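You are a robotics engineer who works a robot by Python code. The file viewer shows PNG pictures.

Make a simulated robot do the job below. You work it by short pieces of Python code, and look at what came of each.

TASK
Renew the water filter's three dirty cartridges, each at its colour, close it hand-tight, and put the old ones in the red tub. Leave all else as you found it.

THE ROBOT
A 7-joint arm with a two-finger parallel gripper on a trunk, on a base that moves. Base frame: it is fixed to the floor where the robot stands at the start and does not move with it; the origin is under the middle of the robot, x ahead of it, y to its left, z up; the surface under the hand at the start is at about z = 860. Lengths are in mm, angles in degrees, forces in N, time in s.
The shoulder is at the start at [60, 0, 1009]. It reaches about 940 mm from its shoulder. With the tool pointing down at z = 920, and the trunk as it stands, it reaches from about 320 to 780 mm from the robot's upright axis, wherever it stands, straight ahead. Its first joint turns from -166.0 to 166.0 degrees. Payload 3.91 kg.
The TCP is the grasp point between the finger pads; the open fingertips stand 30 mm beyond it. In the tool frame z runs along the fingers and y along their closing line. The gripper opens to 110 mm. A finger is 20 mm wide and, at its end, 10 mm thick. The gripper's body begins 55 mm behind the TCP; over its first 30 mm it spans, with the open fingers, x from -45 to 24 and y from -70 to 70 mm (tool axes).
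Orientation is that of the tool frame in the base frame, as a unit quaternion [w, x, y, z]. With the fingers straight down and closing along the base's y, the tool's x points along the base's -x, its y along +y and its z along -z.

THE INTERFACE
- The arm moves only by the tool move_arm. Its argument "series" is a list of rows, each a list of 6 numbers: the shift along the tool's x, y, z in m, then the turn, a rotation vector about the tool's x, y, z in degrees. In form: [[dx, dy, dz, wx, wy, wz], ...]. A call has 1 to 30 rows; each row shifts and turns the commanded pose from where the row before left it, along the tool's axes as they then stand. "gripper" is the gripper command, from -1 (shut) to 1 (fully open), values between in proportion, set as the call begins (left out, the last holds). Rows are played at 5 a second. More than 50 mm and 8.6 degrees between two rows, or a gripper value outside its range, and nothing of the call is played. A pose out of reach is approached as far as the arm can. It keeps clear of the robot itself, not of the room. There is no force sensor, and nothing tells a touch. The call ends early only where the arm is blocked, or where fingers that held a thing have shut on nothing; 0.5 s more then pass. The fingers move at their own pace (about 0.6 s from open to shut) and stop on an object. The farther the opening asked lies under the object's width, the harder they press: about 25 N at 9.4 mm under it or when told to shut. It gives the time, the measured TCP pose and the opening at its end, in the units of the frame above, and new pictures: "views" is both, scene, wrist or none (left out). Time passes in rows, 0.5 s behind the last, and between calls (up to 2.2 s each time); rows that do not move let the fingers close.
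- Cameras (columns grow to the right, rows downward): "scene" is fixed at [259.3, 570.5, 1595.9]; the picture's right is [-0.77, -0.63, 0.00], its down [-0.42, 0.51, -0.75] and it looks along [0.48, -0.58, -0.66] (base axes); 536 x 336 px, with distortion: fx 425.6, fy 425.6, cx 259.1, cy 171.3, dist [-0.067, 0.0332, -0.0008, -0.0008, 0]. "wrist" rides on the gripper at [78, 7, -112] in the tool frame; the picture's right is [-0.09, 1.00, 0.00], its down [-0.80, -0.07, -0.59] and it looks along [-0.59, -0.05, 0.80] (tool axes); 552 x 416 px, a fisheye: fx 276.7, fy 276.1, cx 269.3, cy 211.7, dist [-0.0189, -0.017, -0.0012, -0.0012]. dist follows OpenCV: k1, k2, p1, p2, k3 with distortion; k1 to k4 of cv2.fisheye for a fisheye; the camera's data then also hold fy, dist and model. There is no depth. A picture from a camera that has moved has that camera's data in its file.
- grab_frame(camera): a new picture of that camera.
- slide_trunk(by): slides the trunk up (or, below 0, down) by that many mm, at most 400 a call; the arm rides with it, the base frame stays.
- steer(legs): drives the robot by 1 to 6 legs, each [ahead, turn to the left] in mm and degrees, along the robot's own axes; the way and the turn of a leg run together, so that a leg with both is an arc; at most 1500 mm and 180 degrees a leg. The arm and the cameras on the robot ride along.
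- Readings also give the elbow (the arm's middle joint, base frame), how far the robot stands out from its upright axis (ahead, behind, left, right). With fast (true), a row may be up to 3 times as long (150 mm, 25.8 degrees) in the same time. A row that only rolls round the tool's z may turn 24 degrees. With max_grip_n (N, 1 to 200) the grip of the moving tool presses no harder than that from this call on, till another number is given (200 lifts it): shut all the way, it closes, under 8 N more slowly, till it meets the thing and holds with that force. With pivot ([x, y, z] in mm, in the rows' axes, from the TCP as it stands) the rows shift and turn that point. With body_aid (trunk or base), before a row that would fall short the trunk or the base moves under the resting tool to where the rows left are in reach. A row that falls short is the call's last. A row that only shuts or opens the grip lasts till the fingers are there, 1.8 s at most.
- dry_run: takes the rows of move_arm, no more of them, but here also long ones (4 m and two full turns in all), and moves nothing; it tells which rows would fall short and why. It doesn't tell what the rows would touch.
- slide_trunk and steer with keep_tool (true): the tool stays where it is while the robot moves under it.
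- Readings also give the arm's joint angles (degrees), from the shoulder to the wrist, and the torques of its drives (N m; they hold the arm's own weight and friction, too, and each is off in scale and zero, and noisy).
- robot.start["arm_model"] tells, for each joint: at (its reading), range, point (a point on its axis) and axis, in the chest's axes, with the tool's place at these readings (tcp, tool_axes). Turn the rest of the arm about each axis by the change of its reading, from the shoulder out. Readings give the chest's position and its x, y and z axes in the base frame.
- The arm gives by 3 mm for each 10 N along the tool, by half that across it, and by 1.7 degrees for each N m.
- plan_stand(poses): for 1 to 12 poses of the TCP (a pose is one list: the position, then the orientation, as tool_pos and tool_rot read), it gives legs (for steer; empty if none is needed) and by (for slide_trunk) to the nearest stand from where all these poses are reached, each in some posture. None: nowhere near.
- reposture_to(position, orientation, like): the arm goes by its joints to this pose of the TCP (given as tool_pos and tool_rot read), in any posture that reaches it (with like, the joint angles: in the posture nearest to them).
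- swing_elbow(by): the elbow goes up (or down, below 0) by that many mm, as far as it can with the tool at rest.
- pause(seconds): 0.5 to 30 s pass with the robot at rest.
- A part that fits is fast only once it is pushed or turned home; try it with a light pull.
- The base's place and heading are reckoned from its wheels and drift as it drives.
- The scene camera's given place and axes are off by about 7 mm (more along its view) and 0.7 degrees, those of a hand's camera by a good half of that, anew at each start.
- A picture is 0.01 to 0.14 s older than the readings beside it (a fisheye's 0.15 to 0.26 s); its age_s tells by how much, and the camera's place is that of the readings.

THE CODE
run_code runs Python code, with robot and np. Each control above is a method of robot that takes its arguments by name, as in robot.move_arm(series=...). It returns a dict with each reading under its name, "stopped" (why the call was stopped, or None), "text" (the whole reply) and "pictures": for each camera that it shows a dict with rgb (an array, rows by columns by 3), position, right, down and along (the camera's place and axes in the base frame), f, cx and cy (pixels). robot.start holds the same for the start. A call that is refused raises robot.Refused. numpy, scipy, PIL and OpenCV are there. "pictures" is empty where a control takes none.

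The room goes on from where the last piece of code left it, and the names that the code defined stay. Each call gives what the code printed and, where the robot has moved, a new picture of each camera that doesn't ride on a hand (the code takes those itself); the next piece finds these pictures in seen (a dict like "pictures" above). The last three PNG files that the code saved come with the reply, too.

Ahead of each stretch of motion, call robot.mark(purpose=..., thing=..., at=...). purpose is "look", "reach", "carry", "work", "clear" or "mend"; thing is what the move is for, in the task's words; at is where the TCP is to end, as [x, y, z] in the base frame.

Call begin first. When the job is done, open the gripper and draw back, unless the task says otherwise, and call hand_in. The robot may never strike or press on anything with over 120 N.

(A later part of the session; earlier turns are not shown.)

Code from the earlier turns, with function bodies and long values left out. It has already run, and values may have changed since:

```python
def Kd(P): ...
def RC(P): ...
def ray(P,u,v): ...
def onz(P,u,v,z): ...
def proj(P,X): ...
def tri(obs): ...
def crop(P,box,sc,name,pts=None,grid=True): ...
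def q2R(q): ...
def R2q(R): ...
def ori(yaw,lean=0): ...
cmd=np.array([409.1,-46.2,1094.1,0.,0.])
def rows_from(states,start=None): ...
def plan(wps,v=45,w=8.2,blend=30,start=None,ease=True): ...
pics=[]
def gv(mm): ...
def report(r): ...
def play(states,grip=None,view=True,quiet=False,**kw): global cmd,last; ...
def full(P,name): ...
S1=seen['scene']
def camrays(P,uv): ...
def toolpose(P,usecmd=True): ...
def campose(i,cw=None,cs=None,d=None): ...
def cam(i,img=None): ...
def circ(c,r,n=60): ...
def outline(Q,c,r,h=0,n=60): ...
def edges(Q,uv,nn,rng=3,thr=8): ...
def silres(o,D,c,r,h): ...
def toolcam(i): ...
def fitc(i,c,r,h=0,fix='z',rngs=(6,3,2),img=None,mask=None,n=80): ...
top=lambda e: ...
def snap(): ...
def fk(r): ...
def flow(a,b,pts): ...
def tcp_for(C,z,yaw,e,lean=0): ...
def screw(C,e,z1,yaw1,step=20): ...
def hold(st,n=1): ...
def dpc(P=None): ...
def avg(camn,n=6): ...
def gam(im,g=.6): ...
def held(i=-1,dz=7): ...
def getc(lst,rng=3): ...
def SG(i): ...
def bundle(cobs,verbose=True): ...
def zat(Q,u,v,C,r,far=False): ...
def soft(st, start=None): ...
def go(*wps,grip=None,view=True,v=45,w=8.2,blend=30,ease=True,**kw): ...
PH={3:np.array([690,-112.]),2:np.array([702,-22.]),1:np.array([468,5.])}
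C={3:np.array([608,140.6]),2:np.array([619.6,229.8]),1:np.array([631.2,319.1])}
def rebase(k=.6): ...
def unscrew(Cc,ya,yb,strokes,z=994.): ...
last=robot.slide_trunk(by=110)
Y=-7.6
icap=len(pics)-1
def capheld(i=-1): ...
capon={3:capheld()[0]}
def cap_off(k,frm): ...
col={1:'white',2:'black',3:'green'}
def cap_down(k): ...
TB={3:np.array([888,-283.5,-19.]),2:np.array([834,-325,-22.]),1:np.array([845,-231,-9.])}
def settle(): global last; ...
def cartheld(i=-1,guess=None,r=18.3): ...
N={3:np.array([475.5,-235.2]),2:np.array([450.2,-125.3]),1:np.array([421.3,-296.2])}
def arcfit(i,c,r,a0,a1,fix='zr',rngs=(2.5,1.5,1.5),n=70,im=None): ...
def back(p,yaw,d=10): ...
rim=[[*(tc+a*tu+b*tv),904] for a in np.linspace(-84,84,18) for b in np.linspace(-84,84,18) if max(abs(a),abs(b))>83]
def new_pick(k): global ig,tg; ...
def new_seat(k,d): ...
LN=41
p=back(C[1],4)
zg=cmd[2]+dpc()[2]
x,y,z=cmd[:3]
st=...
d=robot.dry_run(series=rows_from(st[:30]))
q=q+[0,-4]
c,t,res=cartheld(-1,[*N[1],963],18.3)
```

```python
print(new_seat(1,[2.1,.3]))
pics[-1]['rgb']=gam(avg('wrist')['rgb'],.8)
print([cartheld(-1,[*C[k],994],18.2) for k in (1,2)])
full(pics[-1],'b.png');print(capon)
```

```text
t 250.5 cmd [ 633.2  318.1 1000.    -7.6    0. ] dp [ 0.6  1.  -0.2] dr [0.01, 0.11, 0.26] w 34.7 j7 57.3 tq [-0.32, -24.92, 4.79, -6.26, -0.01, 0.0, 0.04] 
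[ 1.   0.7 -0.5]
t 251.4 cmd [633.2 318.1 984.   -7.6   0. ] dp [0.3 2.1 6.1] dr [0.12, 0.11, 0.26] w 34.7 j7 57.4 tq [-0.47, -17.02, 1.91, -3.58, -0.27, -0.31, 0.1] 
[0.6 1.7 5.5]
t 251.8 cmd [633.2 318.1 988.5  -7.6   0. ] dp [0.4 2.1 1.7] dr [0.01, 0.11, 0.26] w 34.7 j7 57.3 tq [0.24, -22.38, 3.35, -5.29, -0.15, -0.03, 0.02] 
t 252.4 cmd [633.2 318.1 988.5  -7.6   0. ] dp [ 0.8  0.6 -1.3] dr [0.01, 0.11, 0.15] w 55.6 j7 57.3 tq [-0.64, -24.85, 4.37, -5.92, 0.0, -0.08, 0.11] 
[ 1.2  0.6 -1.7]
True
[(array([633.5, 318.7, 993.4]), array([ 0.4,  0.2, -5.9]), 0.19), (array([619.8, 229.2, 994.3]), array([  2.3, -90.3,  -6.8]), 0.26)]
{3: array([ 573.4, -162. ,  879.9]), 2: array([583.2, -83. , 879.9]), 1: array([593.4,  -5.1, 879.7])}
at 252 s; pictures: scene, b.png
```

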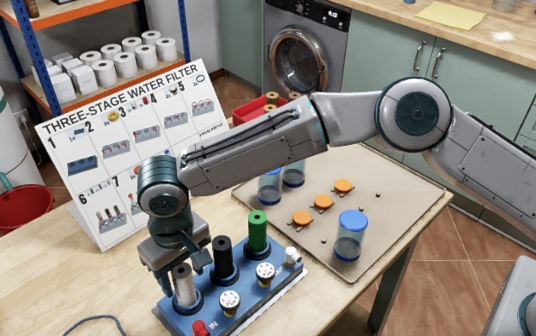

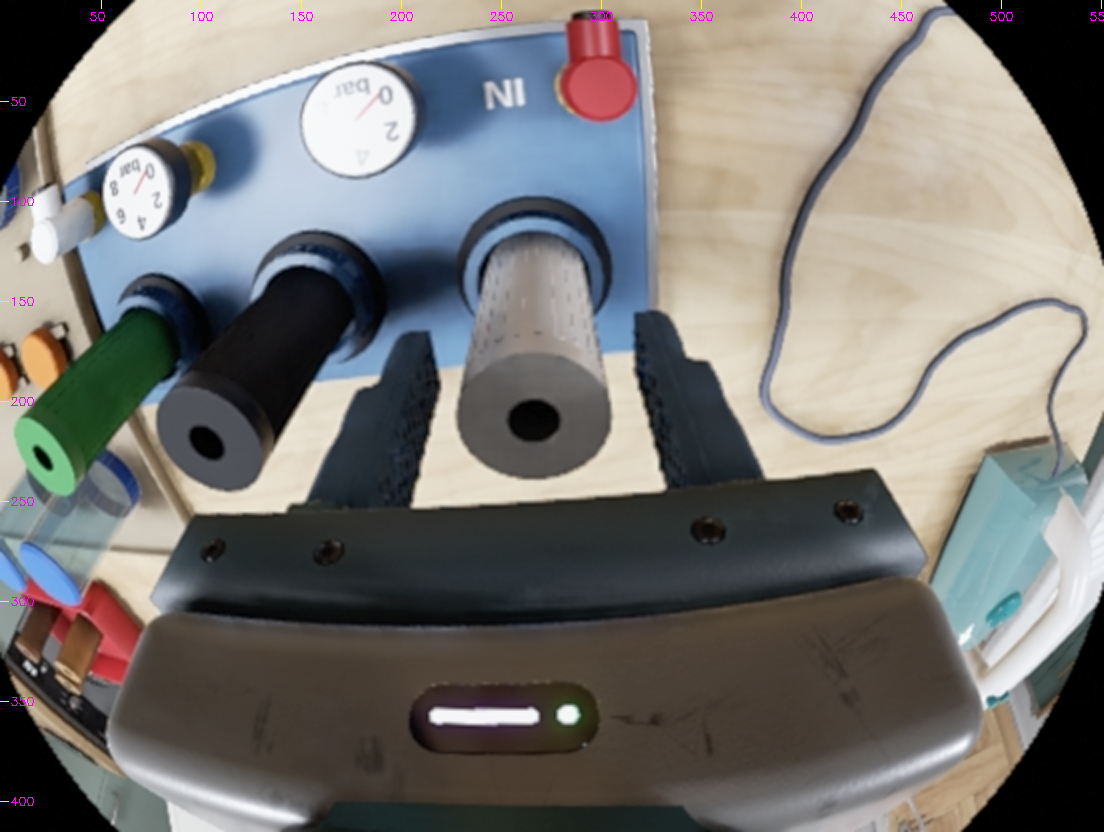

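```python
def ringfit(i,k):
    a=arcfit(i,[*(C[k]+[1,0]),911],25.25,-100,100)[0][:2];b=arcfit(i,[*(C[k]+[1,0]),897],30,-100,100)[0][:2];return (a+b)/2,a-b
print('ring now',ringfit(-1,1),fitc(-1,[633.5,318.7,994],18.2,0,'z',rngs=(2,2))[:3])
print('ring/cap at icap',ringfit(icap,3),fitc(icap,[*C[3],997],21.2,0,'z',rngs=(2,2))[:3])
def cap_meas(k):
    pics[-1]['rgb']=gam(avg('wrist')['rgb'],.7);p,Rm=pics[-1].setdefault('pose',toolpose(pics[-1]))
    cp=fitc(-1,p+Rm.apply(tcap),21.2,0,'z',rngs=(2,2));rg=ringfit(-1,k);tp=arcfit(-1,[*(rg[0]-[.6,0]),994],18.1,-60,60,rngs=(1.5,1.5))
    print('cap',cp[:3],'ring',rg,'top',tp,'cmd',cmd)
    crop(pics[-1],(200,80,340,230),7,'b.png',proj(cam(-1),np.vstack([circ(tp[0],18.1,30),circ(cp[0],cp[1],30)])))
    return cp[0][:2],rg[0],tp[0][:2]
def cap_pick(k):
    global tcap
    p=capon[k][:2]-[.4,0]
    robot.mark(purpose='reach',thing='orange cap of the %s stage'%col[k],at=[*p,900])
    go([*cmd[:2],1075,Y,0],[*p,1055,Y,0],[*p,925,Y,0],blend=[28,45],view=False,quiet=True);cmd[:3]+=.6*(np.array(last['tool_pos'])-cmd[:3])
    go([*p,900,Y,0],v=12,ease=False,view=False)
    play([cmd.copy()],grip=0);rebase(.7);c,tcap,res=capheld();print(c,tcap,res)
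    P,Rm=pics[-1]['pose'];c=fitc(-1,[*c[:2],880],21.2,0,'z',rngs=(2,2))[0];tcap=(tcap+Rm.inv().apply(c-P))/2;print(tcap)
    robot.mark(purpose='carry',thing='orange cap, onto the new %s cartridge'%col[k],at=[*C[k],1017])
    p=tcp_for(C[k]+[1.5,0],0,Y,(tcap[0],0))[:2]
    go([*cmd[:2],1085,Y,0],[*p,1085,Y,0],[*p,1040,Y,0],blend=[45,22],view=False);settle();print(rebase(.9))
    return cap_meas(k)
m=cap_pick(1)
```

```text
ring now (array([632. , 318.3]), array([-0.1, -0.1])) (array([633.1, 318.8, 994. ]), 18.1, 0.2)
ring/cap at icap (array([608.6, 140.7]), array([ 0. , -0.2])) (array([608.1, 140.8, 997. ]), 21.19, 0.19)
t 256.7 cmd [593.   -5.1 900.   -7.6   0. ] dp [0.8 0.4 2.3] dr [0.12, 0.11, 0.15] w 56.0 j7 41.6 tq [-0.76, -19.42, 4.26, -5.02, -0.04, -0.06, 0.05] 
t 257.6 cmd [593.   -5.1 900.   -7.6   0. ] dp [0.7 0.2 2.4] dr [0.11, -0.01, 0.26] w 42.2 j7 41.7 tq [-0.42, -18.5, 4.51, -4.67, 0.14, -0.01, 0.06] 
[593.3  -5.5 881.4] [ 0.  -0.  19.4] 0.21
[-0.4 -0.  20.1]
t 261.1 cmd [ 633.1  318.6 1040.    -7.6    0. ] dp [-1.3  0.5 -0.8] dr [-0.01, -0.11, 0.15] w 42.2 j7 56.9 tq [-0.35, -24.41, 4.72, -6.11, 0.1, -0.02, 0.05] 
[-2.2 -0.6 -1.3]
cap (array([ 632.2,  318.1, 1019.1]), 21.23, 0.32) ring (array([632.5, 318.9]), array([-0.1, -0. ])) top (array([633.2, 317.9, 994. ]), 18.1, 0.15, 20) cmd [ 631.1  318.  1038.8   -7.6    0. ]
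at 262 s; pictures: scene, b.png
```

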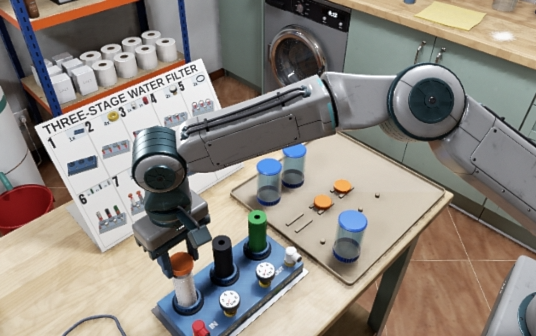

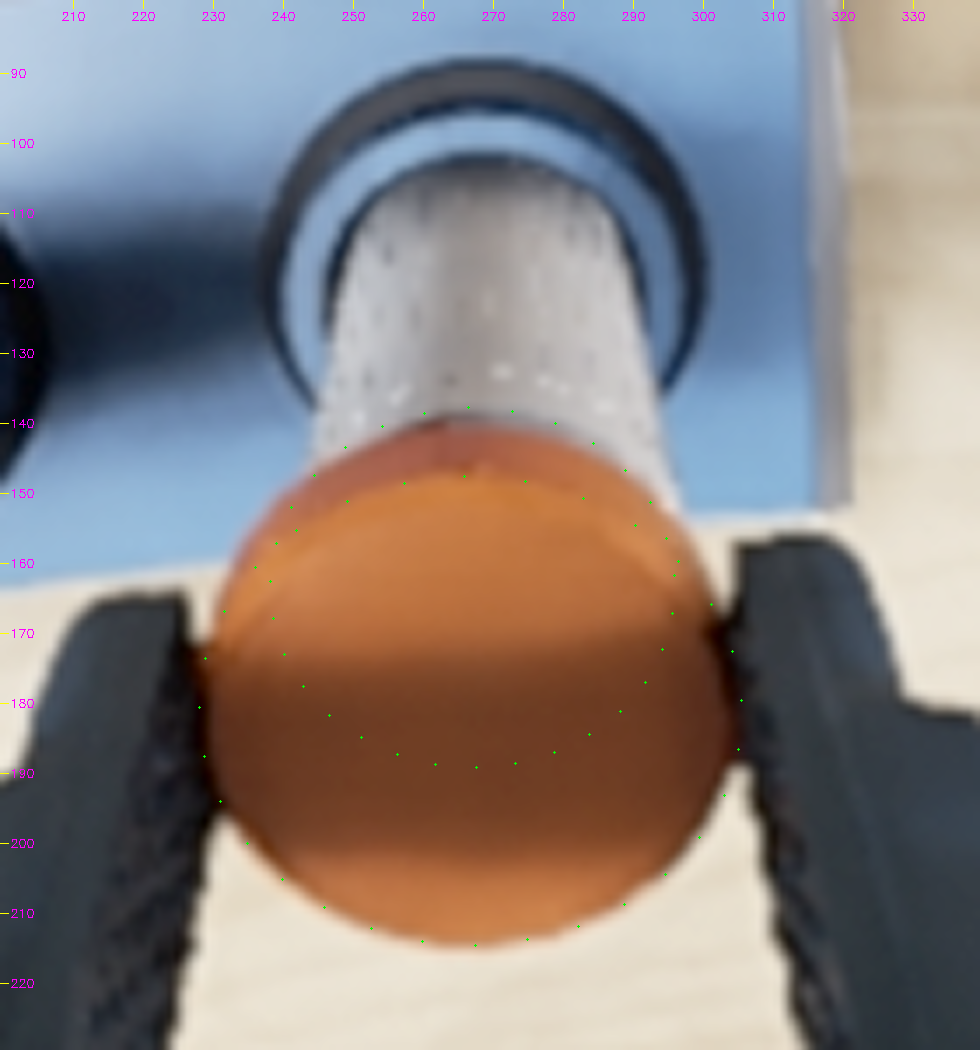

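```python
def cap_seat(k,d):
    p=cmd[:2]+d
    robot.mark(purpose='work',thing='press the orange cap onto the new %s cartridge'%col[k],at=[*p,1017])
    play([[*p,z,Y,0] for z in (1034,1029,1026,1023,1020)]);print(dpc())
    if dpc()[2]>2.8:return False
    play([[*p,z,Y,0] for z in (1016.5,1013,1011.5)]);print(dpc());return cmd[2]+dpc()[2]
zc=cap_seat(1,[1.2,1.2]);print(zc,capheld())
crop(gam(pics[-1]['rgb'],.7),(200,80,340,230),6,'b.png')
Sn=avg('scene');print(flow(S1,Sn,[(446,189),(353,280),(233,192),(361,208),(298,230)]))
```

```text
t 262.8 cmd [ 632.3  319.2 1020.    -7.6    0. ] dp [-0.5  1.4 -1.6] dr [-0.01, -0.11, 0.26] w 42.2 j7 57.3 tq [-0.47, -24.34, 4.31, -6.15, -0.03, -0.06, 0.09] 
[-0.3  1.2 -1.5]
t 263.5 cmd [ 632.3  319.2 1011.5   -7.6    0. ] dp [0.2 0.3 5.1] dr [0.1, -0.24, 0.15] w 42.2 j7 57.2 tq [-1.25, -17.61, 2.6, -3.9, 0.2, -0.03, 0.03] 
[0.5 0.1 5.1]
1016.6484632183493 (array([633. , 319.2, 994.7]), array([-0.3, -0. , 19.9]), 0.25)
[[ -0.2   0.6]
 [ -1.8   1.5]
 [ 12.9  25.4]
 [ 34.1 -75.2]
 [ -1.9   1.1]]
at 264 s; pictures: scene, b.png
```

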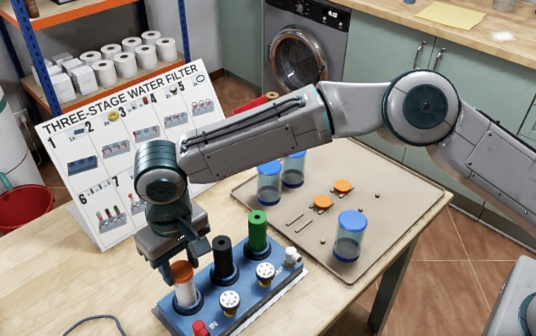

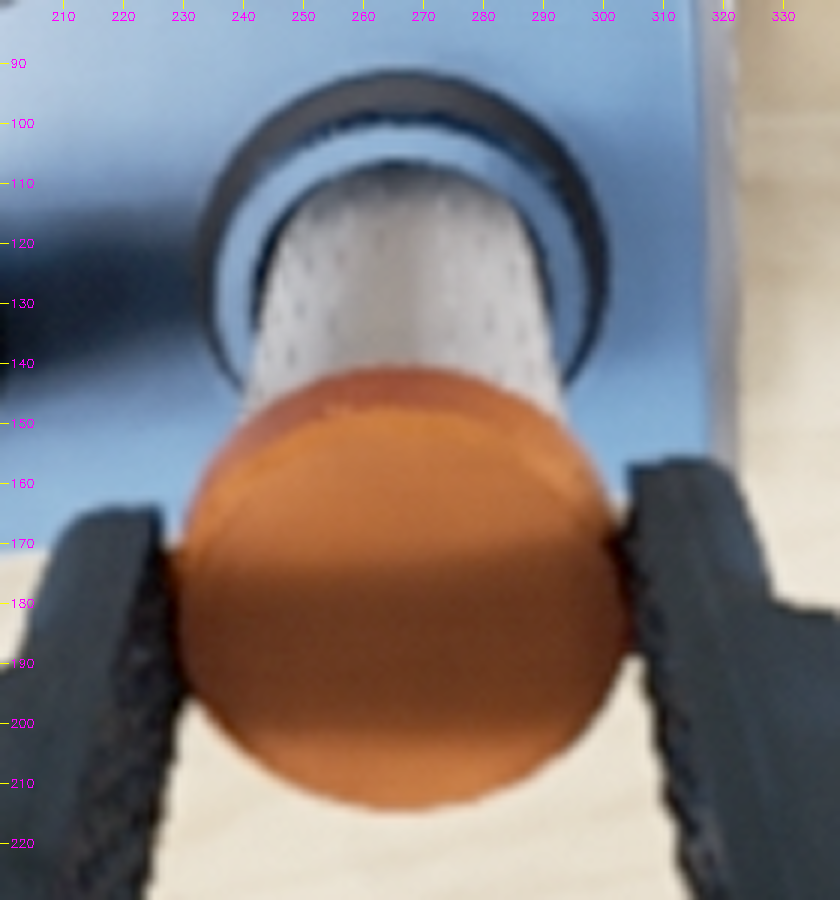

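```python
def cap_let(k,zc):
    play([[*cmd[:2],zc-.3,Y,0]],view=False,quiet=True)
    robot.mark(purpose='clear',thing='orange cap of the %s stage'%col[k],at=[*cmd[:2],1060])
    play([cmd.copy()],grip=58);print(rebase(.8),capheld())
def cap_pick(k):
    global tcap
    p=capon[k][:2]+[.5,4.5]
    robot.mark(purpose='reach',thing='orange cap of the %s stage'%col[k],at=[*p,903])
    go([*cmd[:2],1075,Y,0],[*p,1055,Y,0],[*p,935,Y,0],blend=[28,45]);rebase(.8)
    c,r,res,_=fitc(-1,[*p,880],21.2,0,'z',rngs=(3,2,2));print('cap at',c,r,res)
    assert np.linalg.norm(c[:2]-p)<5
    p=c[:2]-[.4,0]
    go([*p,903,Y,0],v=14,view=False)
    play([cmd.copy()],grip=0);rebase(.7);c,tcap,res=capheld();print(c,tcap,res)
    P,Rm=pics[-1]['pose'];c=fitc(-1,[*c[:2],880.5],21.2,0,'z',rngs=(2,2))[0];tcap=(tcap+Rm.inv().apply(c-P))/2;print(tcap)
    robot.mark(purpose='carry',thing='orange cap, onto the new %s cartridge'%col[k],at=[*C[k],1019])
    p=tcp_for(C[k]+[1.5,0],0,Y,(tcap[0],0))[:2]
    go([*cmd[:2],1088,Y,0],[*p,1088,Y,0],[*p,1046,Y,0],blend=[45,22],view=False);settle();print(rebase(.9))
    return cap_meas(k)
def cap_seat(k,d):
    p=cmd[:2]+d;z0=996.7+tcap[2]
    robot.mark(purpose='work',thing='press the orange cap onto the new %s cartridge'%col[k],at=[*p,z0])
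    play([[*p,z0+z,Y,0] for z in (20,14,10,7,4)]);print(dpc())
    if dpc()[2]>2.6:return False
    play([[*p,z0+z,Y,0] for z in (0,-2.5,-4)]);print(dpc());return cmd[2]+dpc()[2]
cap_let(1,zc)
m=cap_pick(2)
```

```text
t 264.5 cmd [ 632.3  319.2 1016.3   -7.6    0. ] dp [ 0.9 -0.3 -0.6] dr [-0.24, -0.1, 0.03] w 57.9 j7 57.2 tq [-0.64, -24.68, 4.68, -6.1, 0.06, -0.05, 0.06] 
[ 0.6  0.2 -1. ] (array([632.6, 318.9, 997.6]), array([ 0.1, -0.4, 18.2]), 0.22)
t 268.3 cmd [583.7 -78.5 935.   -7.6   0. ] dp [0.8 0.  1.9] dr [-0.12, -0.11, 0.03] w 57.9 j7 32.6 tq [-0.66, -19.36, 4.69, -5.43, 0.03, 0.1, 0.05] 
cap at [584.3 -81.  880. ] 21.44 0.21
t 269.8 cmd [583.9 -81.  903.   -7.6   0. ] dp [0.4 1.7 0.8] dr [-0.12, -0.11, 0.03] w 57.9 j7 33.9 tq [-0.92, -20.17, 4.56, -4.88, 0.0, 0.0, 0.08] 
t 270.7 cmd [583.9 -81.  903.   -7.6   0. ] dp [0.8 1.5 0.3] dr [-0.12, -0.11, 0.03] w 42.0 j7 33.8 tq [-0.72, -20.2, 4.47, -4.85, -0.01, 0.0, 0.07] 
[583.5 -80.4 881.7] [ 0.9 -0.1 21.1] 0.26
[ 0.5 -0.2 21.7]
t 273.9 cmd [ 621.9  230.  1046.    -7.6    0. ] dp [ 0.7  0.8 -0.4] dr [-0.12, -0.11, 0.15] w 42.0 j7 53.5 tq [-0.26, -21.96, 4.83, -6.14, 0.05, -0.07, 0.08] 
[ 0.3  0.8 -0.7]
cap (array([ 621.6,  230.4, 1023.9]), 21.18, 0.22) ring (array([620.7, 228.6]), array([-0.2, -0.1])) top (array([620.3, 228.3, 994. ]), 18.1, 0.3, 27) cmd [ 622.2  230.8 1045.4   -7.6    0. ]
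at 274 s; pictures: scene, b.png
```

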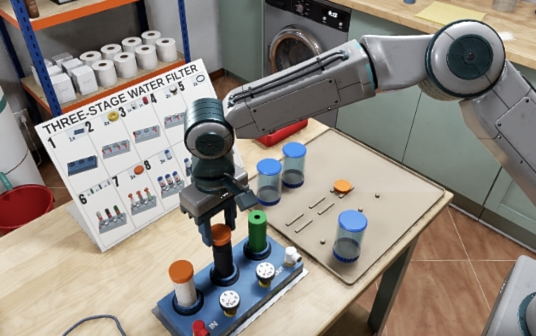

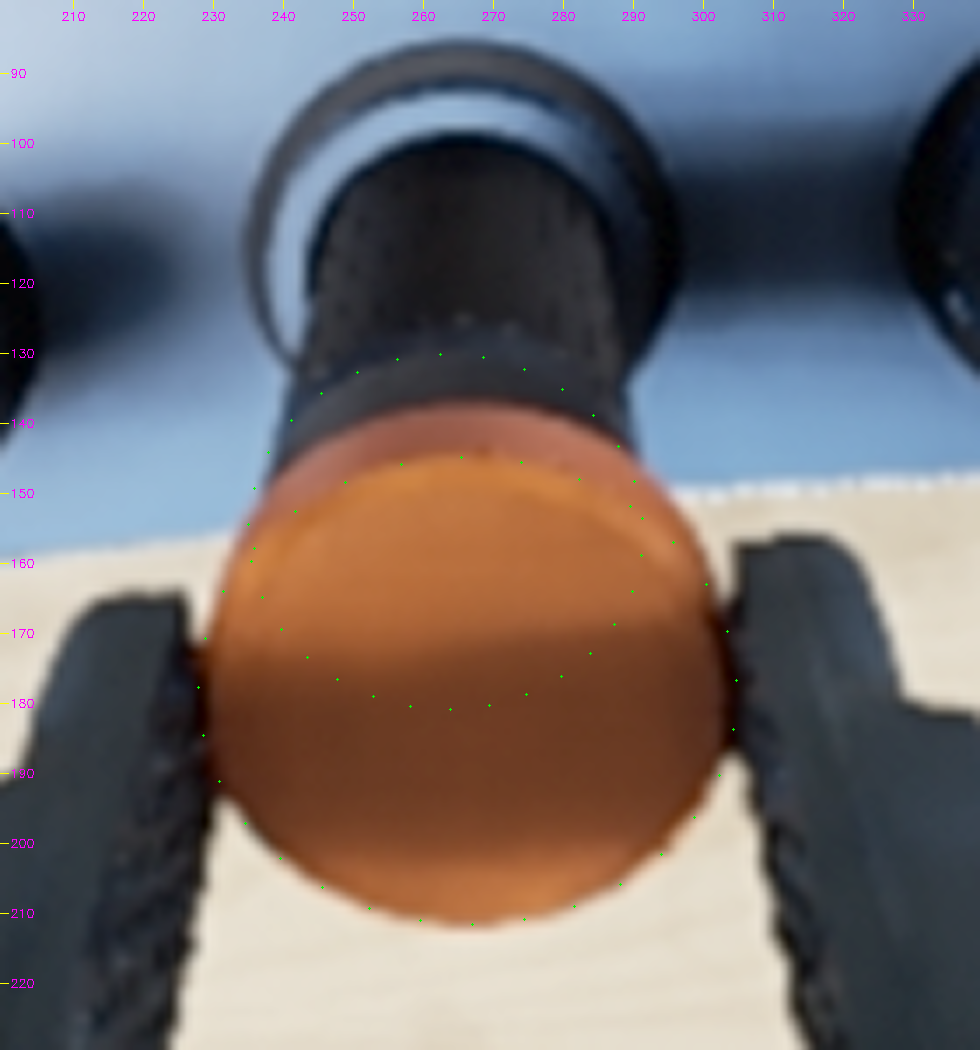

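```python
zc=cap_seat(2,[-.9,-1.4]);print(zc,zc-tcap[2])
if zc and zc-tcap[2]<998.5:
    cap_let(2,zc);m=cap_pick(3)
else: crop(gam(pics[-1]['rgb'],.7),(200,80,340,230),6,'b.png')
```

```text
t 275.9 cmd [ 621.3  229.4 1022.4   -7.6    0. ] dp [-1. -1. -0.] dr [-0.23, 0.02, 0.03] w 42.0 j7 54.6 tq [-1.14, -21.88, 4.82, -6.55, 0.01, 0.11, 0.04] 
[-0.6 -1.1 -0.4]
t 276.6 cmd [ 621.3  229.4 1014.4   -7.6    0. ] dp [-1.1  0.1  3.2] dr [0.11, -0.12, 0.26] w 42.0 j7 54.8 tq [-0.17, -18.13, 3.24, -3.7, 0.19, 0.15, 0.08] 
[-0.5 -0.7  3.2]
1017.6305977626014 995.928421280649
t 277.7 cmd [ 621.3  229.4 1017.3   -7.6    0. ] dp [-1.   0.4 -0. ] dr [0.0, 0.0, 0.26] w 58.0 j7 54.7 tq [-0.82, -21.52, 4.42, -6.29, 0.03, -0.09, 0.11] 
[-1.2  0.3  0.5] (array([620.1, 229.4, 996.6]), array([ 0.4, -0.2, 21. ]), 0.2)
t 281.3 cmd [ 573.9 -157.5  935.    -7.6    0. ] dp [ 0.1 -1.3  1.2] dr [0.0, 0.0, 0.26] w 58.0 j7 23.7 tq [-1.11, -19.54, 4.41, -5.39, -0.01, -0.02, 0.04] 
cap at [ 572.1 -157.9  880. ] 21.13 0.4
t 282.6 cmd [ 571.7 -157.9  903.    -7.6    0. ] dp [-0.1  0.6 -1.7] dr [0.0, 0.0, 0.26] w 58.0 j7 25.2 tq [-0.81, -20.31, 4.76, -5.06, 0.0, -0.05, 0.02] 
t 283.6 cmd [ 571.7 -157.9  903.    -7.6    0. ] dp [ 0.2  0.7 -1.8] dr [0.0, 0.0, 0.26] w 42.2 j7 25.2 tq [-0.57, -20.25, 4.86, -4.72, -0.02, 0.03, 0.08] 
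[ 574.  -158.   880.7] [-2.  -0.2 21.7] 0.23
[-2.  -0.2 21.8]
t 286.8 cmd [ 607.5  140.9 1046.    -7.6    0. ] dp [ 0.  -0.4 -0.5] dr [-0.11, 0.01, 0.26] w 42.2 j7 48.2 tq [-0.13, -20.15, 4.54, -6.16, -0.04, -0.04, 0.11] 
[ 0.1 -0.9 -0.4]
cap (array([ 609.6,  140. , 1023.9]), 21.09, 0.26) ring (array([608.8, 140.9]), array([-0.2, -0.2])) top (array([608.6, 141.1, 994. ]), 18.1, 0.26, 25) cmd [ 607.6  140.  1045.6   -7.6    0. ]
at 287 s; pictures: scene, b.png
```

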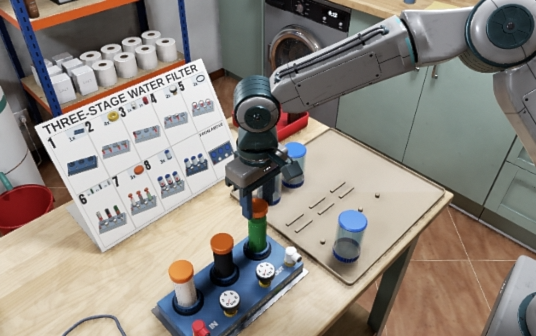

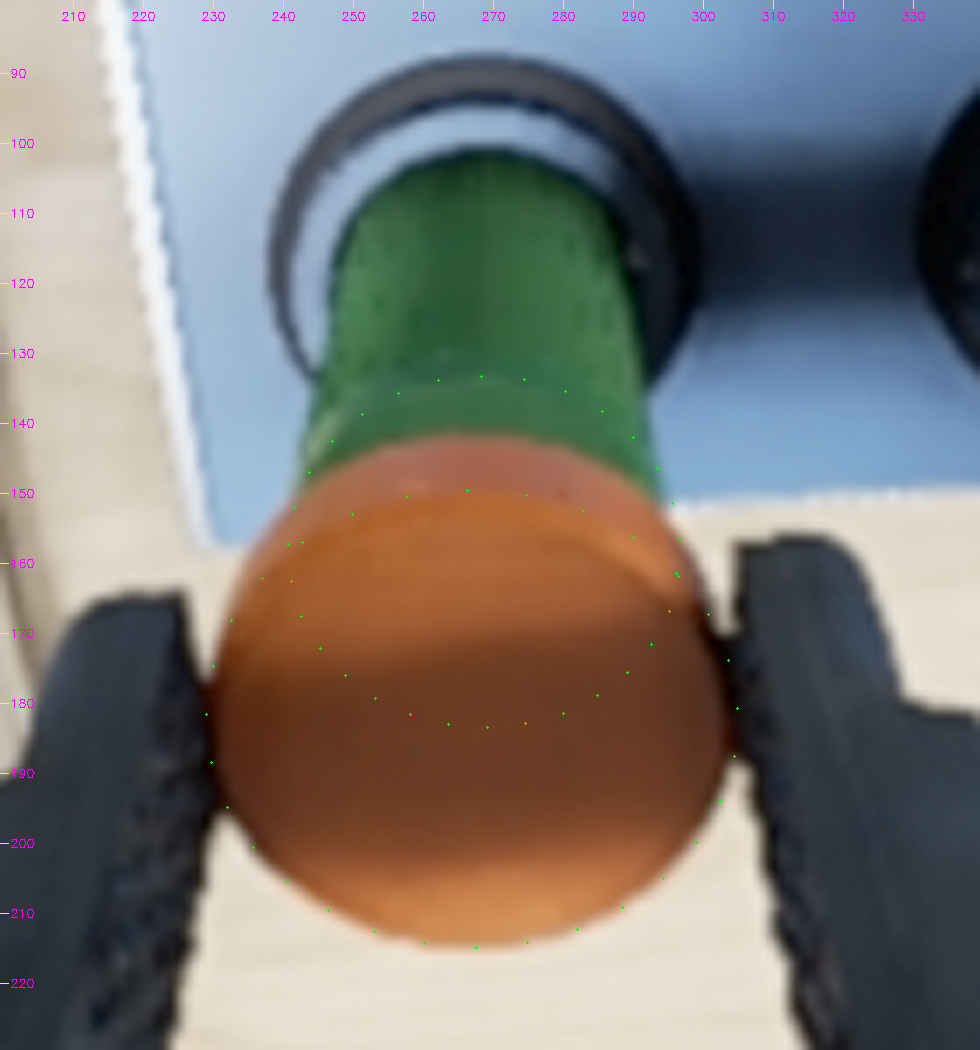

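```python
zc=cap_seat(3,[-.8,.6]);print(zc,zc-tcap[2])
if zc and zc-tcap[2]<998.5:
    cap_let(3,zc)
print([fitc(-1,[*C[k],997],21.2,0,'r',rngs=(3,2,2))[:3] for k in (1,2,3)])
full(pics[-1],'b.png')
Sn=avg('scene')
for k in (1,2,3):print(k,PH[k],fitc('s',[*(PH[k]+[0,4]),967],29.3,1.7,'z',img=Sn,rngs=(3,2,2))[:3],fitc(-1,[*(PH[k]+[0,4]),967],29.3,1.7,'z',rngs=(3,2,2))[:3] if k==1 else '')
```

```text
t 288.7 cmd [ 606.8  140.6 1022.5   -7.6    0. ] dp [-0.7  1.   0.5] dr [-0.11, 0.01, 0.26] w 42.2 j7 49.2 tq [-0.47, -19.87, 4.79, -5.88, 0.0, -0.08, 0.08] 
[-0.7  0.7  0.2]
t 289.6 cmd [ 606.8  140.6 1014.5   -7.6    0. ] dp [-1.8  0.4  4. ] dr [-0.01, -0.11, 0.26] w 42.2 j7 49.4 tq [-1.39, -14.99, 3.12, -3.47, 0.04, -0.2, 0.11] 
[-1.7  0.9  4. ]
1018.5131610000041 996.6966351503282
t 290.6 cmd [ 606.8  140.6 1018.2   -7.6    0. ] dp [-1.7  0.7  0.1] dr [-0.11, 0.01, 0.26] w 58.3 j7 49.3 tq [-0.6, -19.52, 4.76, -6.54, 0.06, 0.02, 0.03] 
[-1.7  1.2  0.1] (array([607.9, 140.6, 996.6]), array([-2.2, -0.4, 21.7]), 0.21)
[(array([ 628.5,  310.2, 1003.9]), 21.2, 0.41), (array([624.9, 232.6, 989.9]), 21.2, 0.23), (array([607.9, 140.6, 996.6]), 21.2, 0.21)]
1 [467.3   5.2] (array([466.7,   7.6, 967. ]), 29.7, 0.1) (array([466.9,   7.5, 967. ]), 29.48, 0.2)
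2 [701.2 -23. ] (array([698.4, -10.3, 967. ]), 26.37, 0.58) 
3 [ 690. -112.] (array([ 693.6, -110.1,  967. ]), 28.52, 0.28)
at 291 s; pictures: scene, b.png
```

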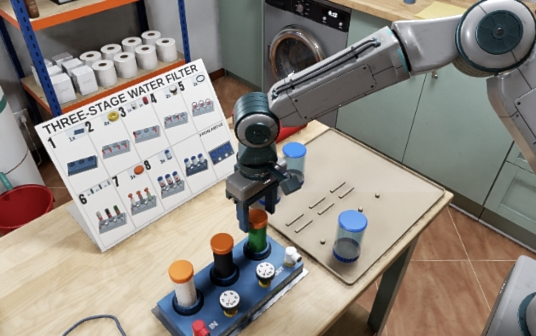

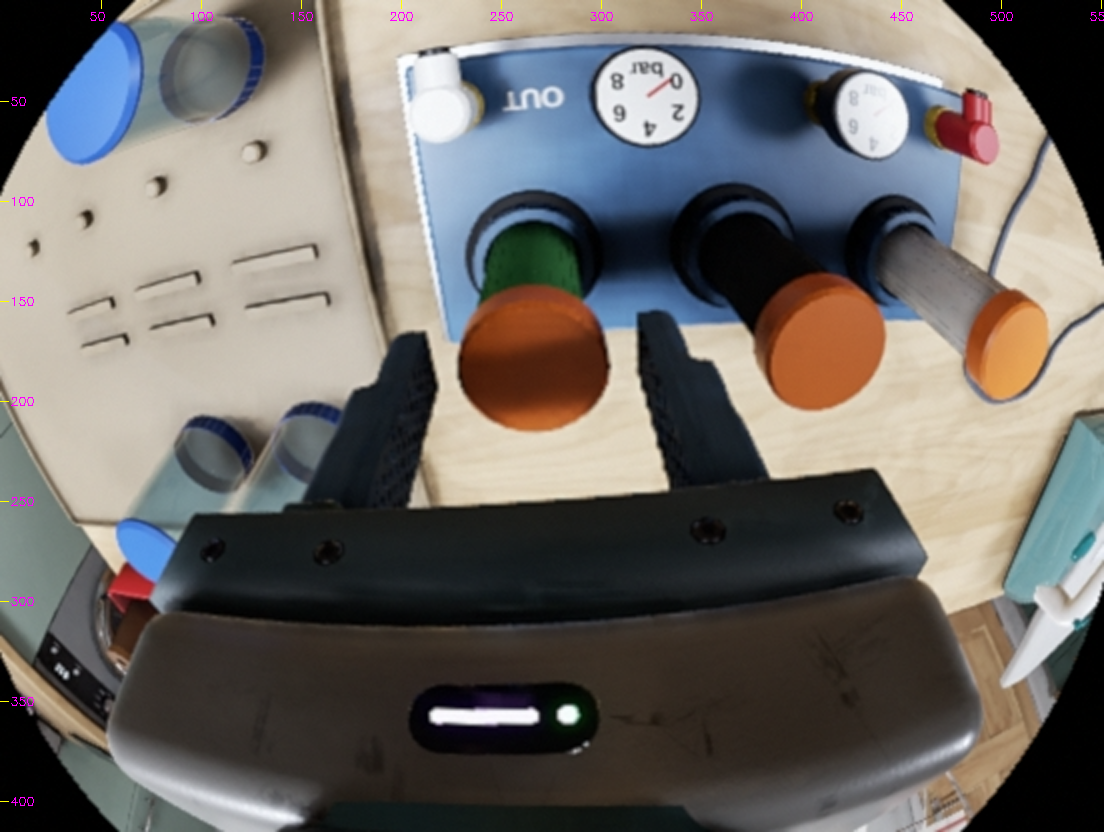

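```python
def lidfit(i,c,fix='z'): return fitc(i,c,29.35,1.7,fix,rngs=(4,3,2),mask=top)
def housing_pick(k,guess,ya,wps,blend):
    global th,ih,thb
    robot.mark(purpose='reach',thing='filter housing of the %s stage'%col[k],at=[*guess,957])
    go(*wps,[*guess,1012,ya,0],grip=74,blend=blend,w=8.4);rebase(.8)
    c,r,res,_=lidfit(-1,[*guess,966]);print('lid at',c,r,res)
    assert np.linalg.norm(c[:2]-guess)<6 and abs(r-29.35)<.8
    go([*c[:2],995,ya,0],[*c[:2],957.5,ya,0],v=18,blend=6,view=False)
    play([cmd.copy()],grip=0);rebase(.7);ih=len(pics)-1
    c,th=held();print(c,th)
    pics[-1]['rgb']=gam(avg('wrist')['rgb'],.8)
    b=arcfit(-1,[*c[:2],864],30.5,-45,45);P,Rm=pics[-1]['pose'];thb=Rm.inv().apply(b[0]-P);print('collar',b,thb)
housing_pick(1,np.array([466.8,7.5]),35,[[*cmd[:2],1065,-2,0],[466.8,7.5,1060,28,0]],[20,22])
robot.mark(purpose='carry',thing='filter housing, onto the white stage',at=[*C[1],1003])
e1=(th[0]+.6,0);p=tcp_for(C[1],0,225,e1)[:2]
go([*cmd[:2],1135,72,0],[*p,1150,215,0],[*p,1108,225,0],w=8.4,blend=[50,20]);print(rebase(.8),held(),last['joint angles'])
full(pics[-1],'b.png');crop(gam(avg('scene')['rgb'],.8),(140,170,300,325),7,'a.png')
```

```text
t 292.9 cmd [ 466.8    7.5 1012.    35.     0. ] dp [3.  0.5 0.2] dr [0.14, -0.07, 0.02] w 74.0 j7 6.1 tq [-0.9, -12.78, 4.09, -5.39, -0.02, 0.0, 0.13] 
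lid at [466.3   8.  966. ] 29.0 0.21
t 294.5 cmd [466.3   8.  957.5  35.    0. ] dp [-1.4 -0.4  3. ] dr [0.18, -0.18, -0.2] w 74.0 j7 12.2 tq [-1.3, -14.12, 3.98, -4.09, -0.05, -0.05, 0.09] 
t 295.4 cmd [466.3   8.  957.5  35.    0. ] dp [-1.3 -0.4  2.8] dr [0.07, -0.22, 0.28] w 58.5 j7 11.9 tq [-0.64, -14.01, 4.27, -4.49, 0.12, 0.12, 0.0] 
[467.9   9.3 966.1] [-2.9 -0.1 -7.4]
collar (array([468.7,   9.5, 864. ]), 30.5, 0.11, 30) [-3.5 -0.5 94.6]
t 301.0 cmd [ 633.6  320.1 1108.   225.     0. ] dp [-0.9  0.5 -0.9] dr [0.06, 0.15, 0.28] w 58.5 j7 -168.3 tq [-1.13, -24.28, 6.63, -2.95, 0.03, 0.09, 0.07] 
[-1.6  0.3 -1.1] (array([ 630.7,  318.6, 1115.3]), array([-2.6, -0.2, -7.9])) [-2.0, 68.7, 83.9, 54.7, -69.0, 97.3, -168.3]
at 301 s; pictures: scene, b.png, a.png
```

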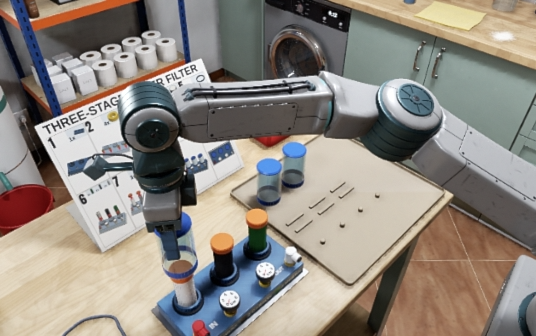

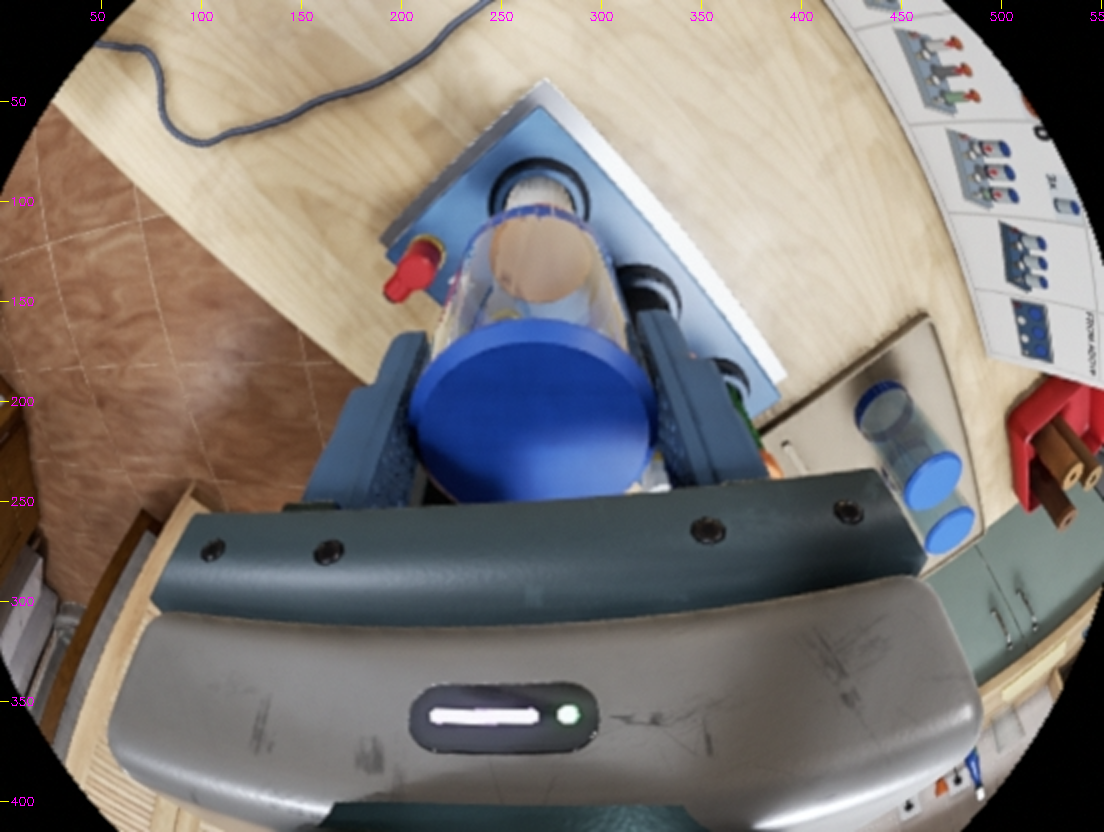

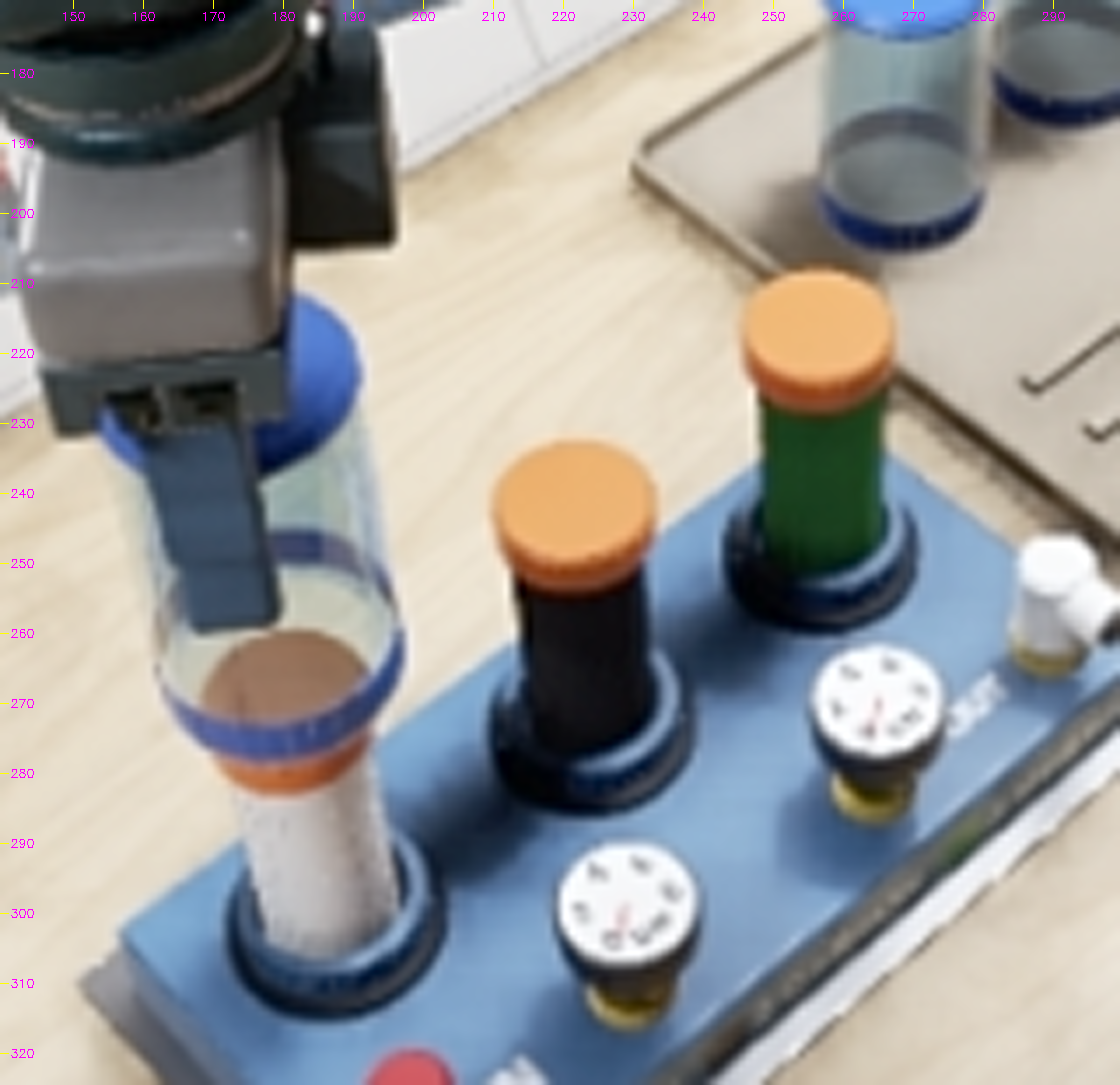

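```python
def ringfit(i,k):
    a=arcfit(i,[*C[k],911],25.25,-75,75,rngs=(3,2,1.5))[0][:2];b=arcfit(i,[*C[k],897],30,-75,75,rngs=(3,2,1.5))[0][:2];return (a+b)/2,a-b
def hmeas(k,show=True):
    pics[-1]['rgb']=gam(avg('wrist')['rgb'],.75);P,Rm=pics[-1].setdefault('pose',toolpose(pics[-1]))
    b0=P+Rm.apply(thb);b=arcfit(-1,b0,30.5,-45,45,rngs=(1.5,1.5));rg=arcfit(-1,[*C[k],897],30,-60,60,rngs=(3,2,1.5))
    print('collar pred',b0,'fit',b,'oring',rg,'lid',held(),'pose',P)
    if show:crop(pics[-1],(210,65,330,165),9,'b.png',proj(cam(-1),np.vstack([circ(b0,30.5,40),circ(rg[0],30,40)])))
    return b0[:2],rg[0][:2]
b,rg=hmeas(1);print(ringfit(-1,1))
d=np.clip(rg-b,-4,4);p=cmd[:2]+d;print(d)
go([*p,1100,225,0],[*p,1022,225,0],v=22,blend=3,view=False);settle();print(rebase(.9))
b,rg=hmeas(1);print(rg-b)
crop(gam(avg('scene')['rgb'],.8),(140,220,240,325),9,'a.png')
```

```text
collar pred [ 629.8  318.2 1012.7] fit (array([ 630. ,  318.4, 1012.7]), 30.5, 0.3, 26) oring (array([632.6, 318.6, 897. ]), 30.0, 0.11, 40) lid (array([ 630.7,  318.6, 1115.4]), array([-2.6, -0.2, -8.1])) pose [ 632.7  320.3 1107.3]
(array([632.8, 318.8]), array([0.5, 0.4]))
[2.7 0.4]
t 302.8 cmd [ 635.1  320.8 1022.   225.     0. ] dp [-0.3  0.5  1.8] dr [0.21, 0.09, 0.28] w 58.5 j7 -165.5 tq [-0.78, -24.63, 7.28, -2.89, 0.0, -0.1, 0.0] 
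[-0.2  0.2  1.6]
collar pred [632.1 318.8 928.3] fit (array([632.8, 319.3, 928.3]), 30.5, 0.26, 28) oring (array([631.2, 318.7, 897. ]), 30.0, 0.1, 40) lid (array([ 632.9,  318.8, 1030.3]), array([-3. , -0.1, -7.4])) pose [ 635.   320.9 1022.9]
[-0.9 -0.1]
at 303 s; pictures: scene, b.png, a.png
```

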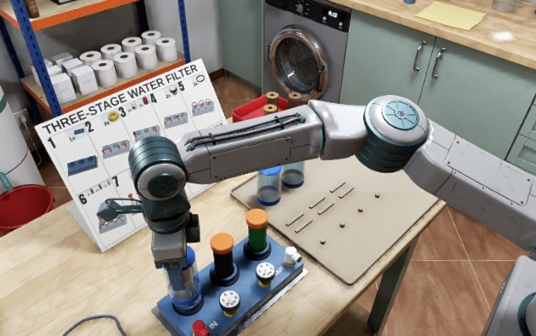

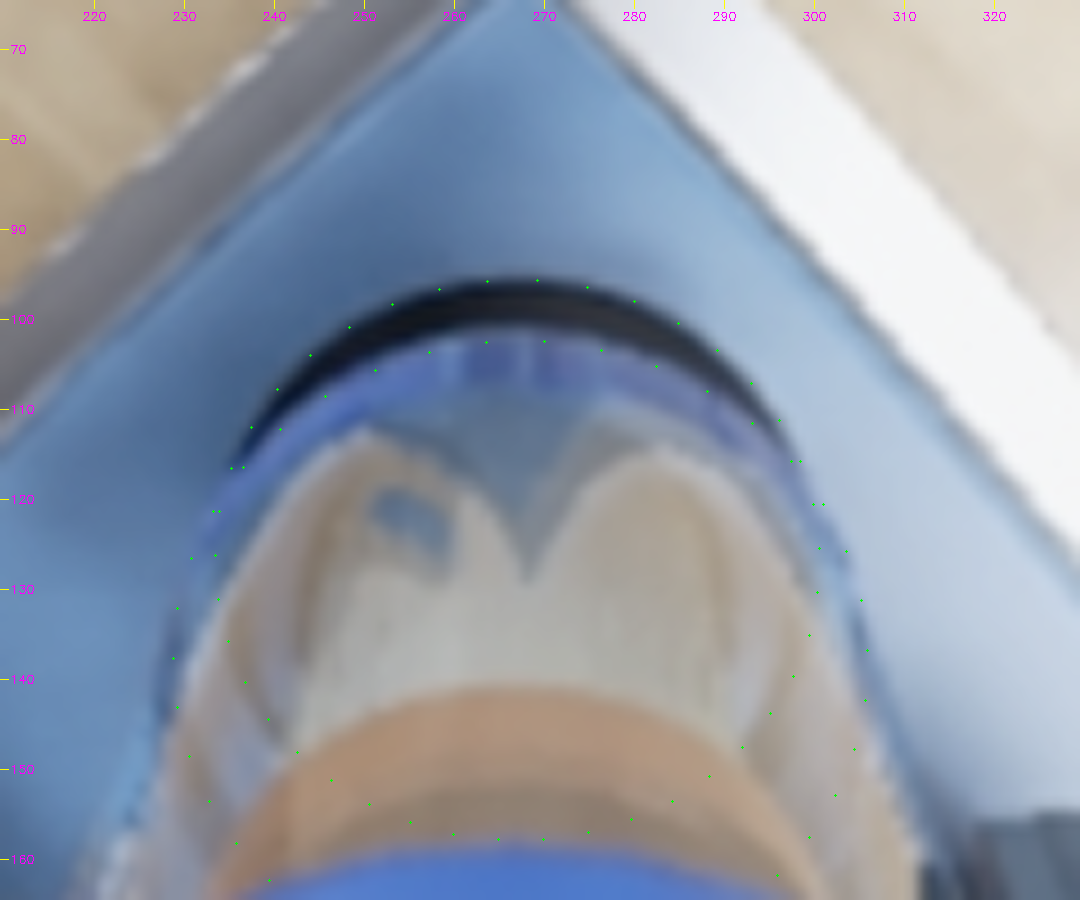

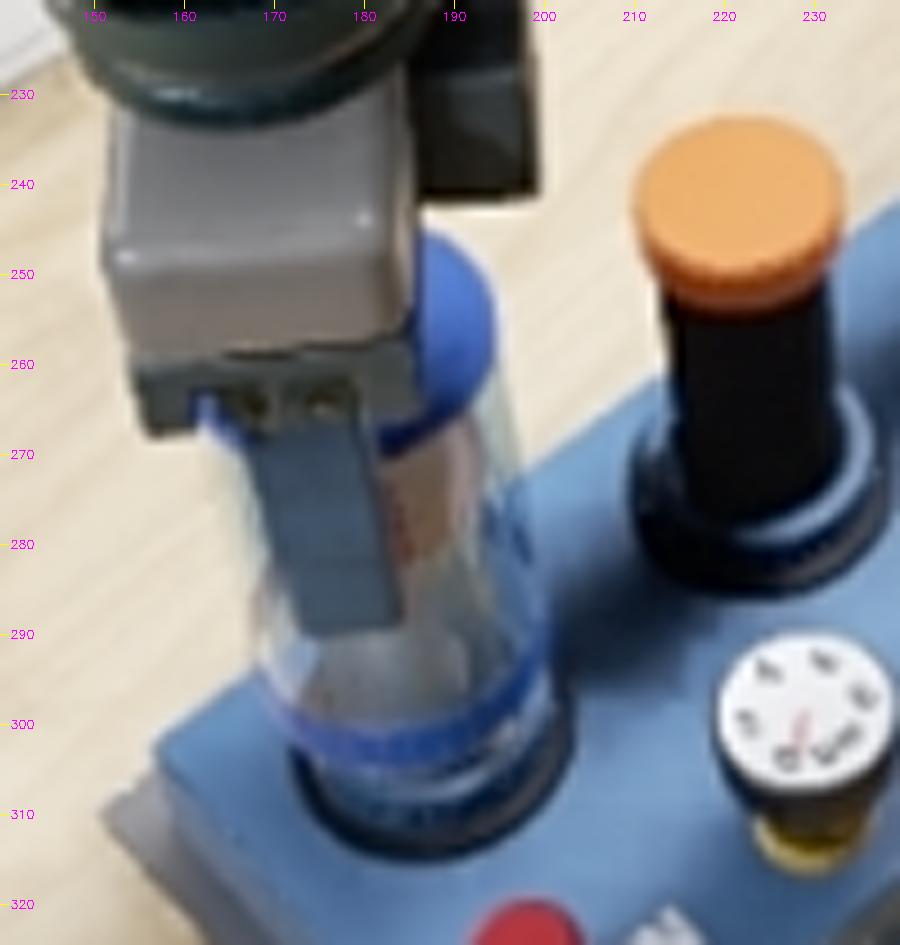

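```python
p=cmd[:2]+[-.8,-.1]
play([[*p,z,225,0] for z in (1018,1012,1007,1004,1001.5)]);print(dpc(),held())
crop(gam(avg('scene')['rgb'],.8),(140,220,240,325),9,'a.png')
```

```text
t 304.4 cmd [ 634.2  320.8 1001.5  225.     0. ] dp [-1.1  0.7  4.9] dr [-0.04, 0.11, 0.28] w 58.5 j7 -165.0 tq [0.01, -17.99, 3.55, -1.17, -0.16, -0.04, 0.09] 
[-0.3  0.8  4.6] (array([ 631.9,  319.3, 1011.8]), array([-2.9, -0. , -7.5]))
at 304 s; pictures: scene, a.png
```

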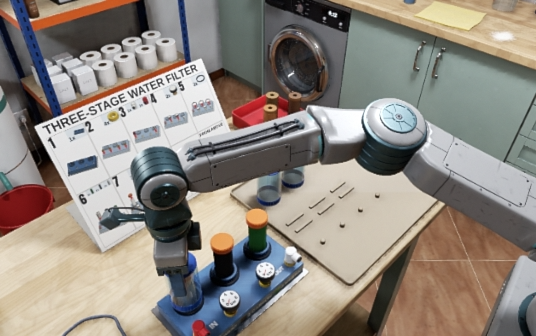

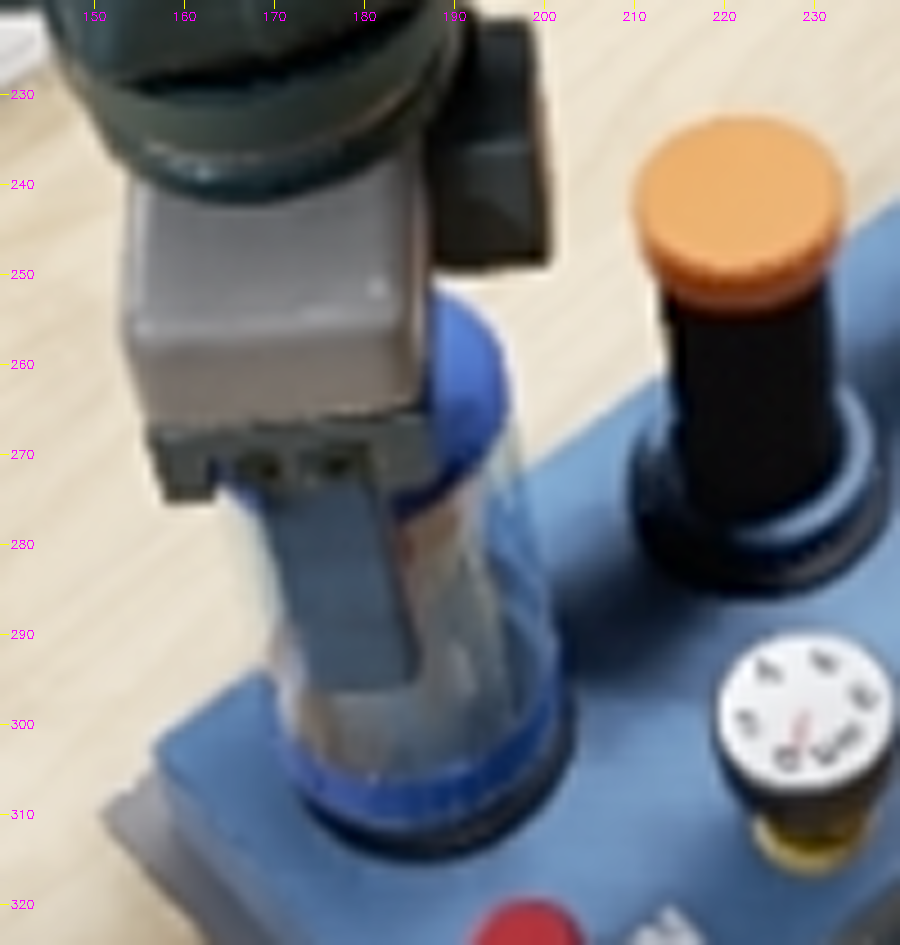

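```python
robot.mark(purpose='work',thing='screw the filter housing onto the white stage',at=[*C[1],994])
e1=(-2.4,0)
play(screw(C[1]+[0,-.5],e1,1002,105,20));print(dpc(),held(),cmd[2]+dpc()[2])
```

```text
t 306.6 cmd [ 632.6  315.7 1002.   105.     0. ] dp [-0.7  2.1  0.9] dr [-0.09, 0.07, 0.37] w 58.5 j7 -46.9 tq [0.57, -22.58, 5.21, -3.42, -0.17, -0.12, 0.07] 
[-0.1  2.3  0.4] (array([ 632. ,  320.3, 1009.7]), array([-3.3, -0.3, -7.4])) 1002.4126655377067
at 307 s; pictures: scene
```

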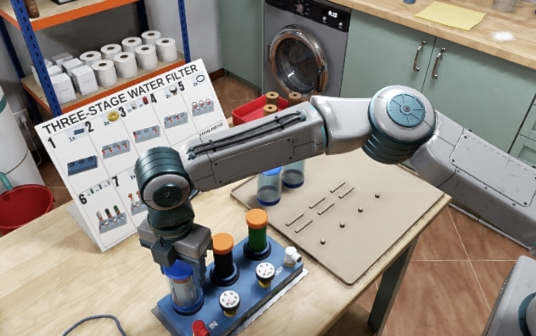

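```python
play(screw(C[1]+[0,-.2],(-2,0),999.2,-139,23.5));print(dpc(),held(),cmd[2]+dpc()[2])
```

```text
t 309.6 cmd [ 633.5  319.6  999.2 -139.     0. ] dp [-0.2  1.1  1.4] dr [0.04, -0.11, -0.04] w 58.5 j7 173.3 tq [0.39, -22.29, -0.59, -6.71, -0.27, -0.15, 0.08] 
[0.4 0.8 1.4] (array([ 631.4,  318.2, 1007.7]), array([-3. , -0.1, -7.6])) 1000.5776313811467
at 310 s; pictures: scene
```

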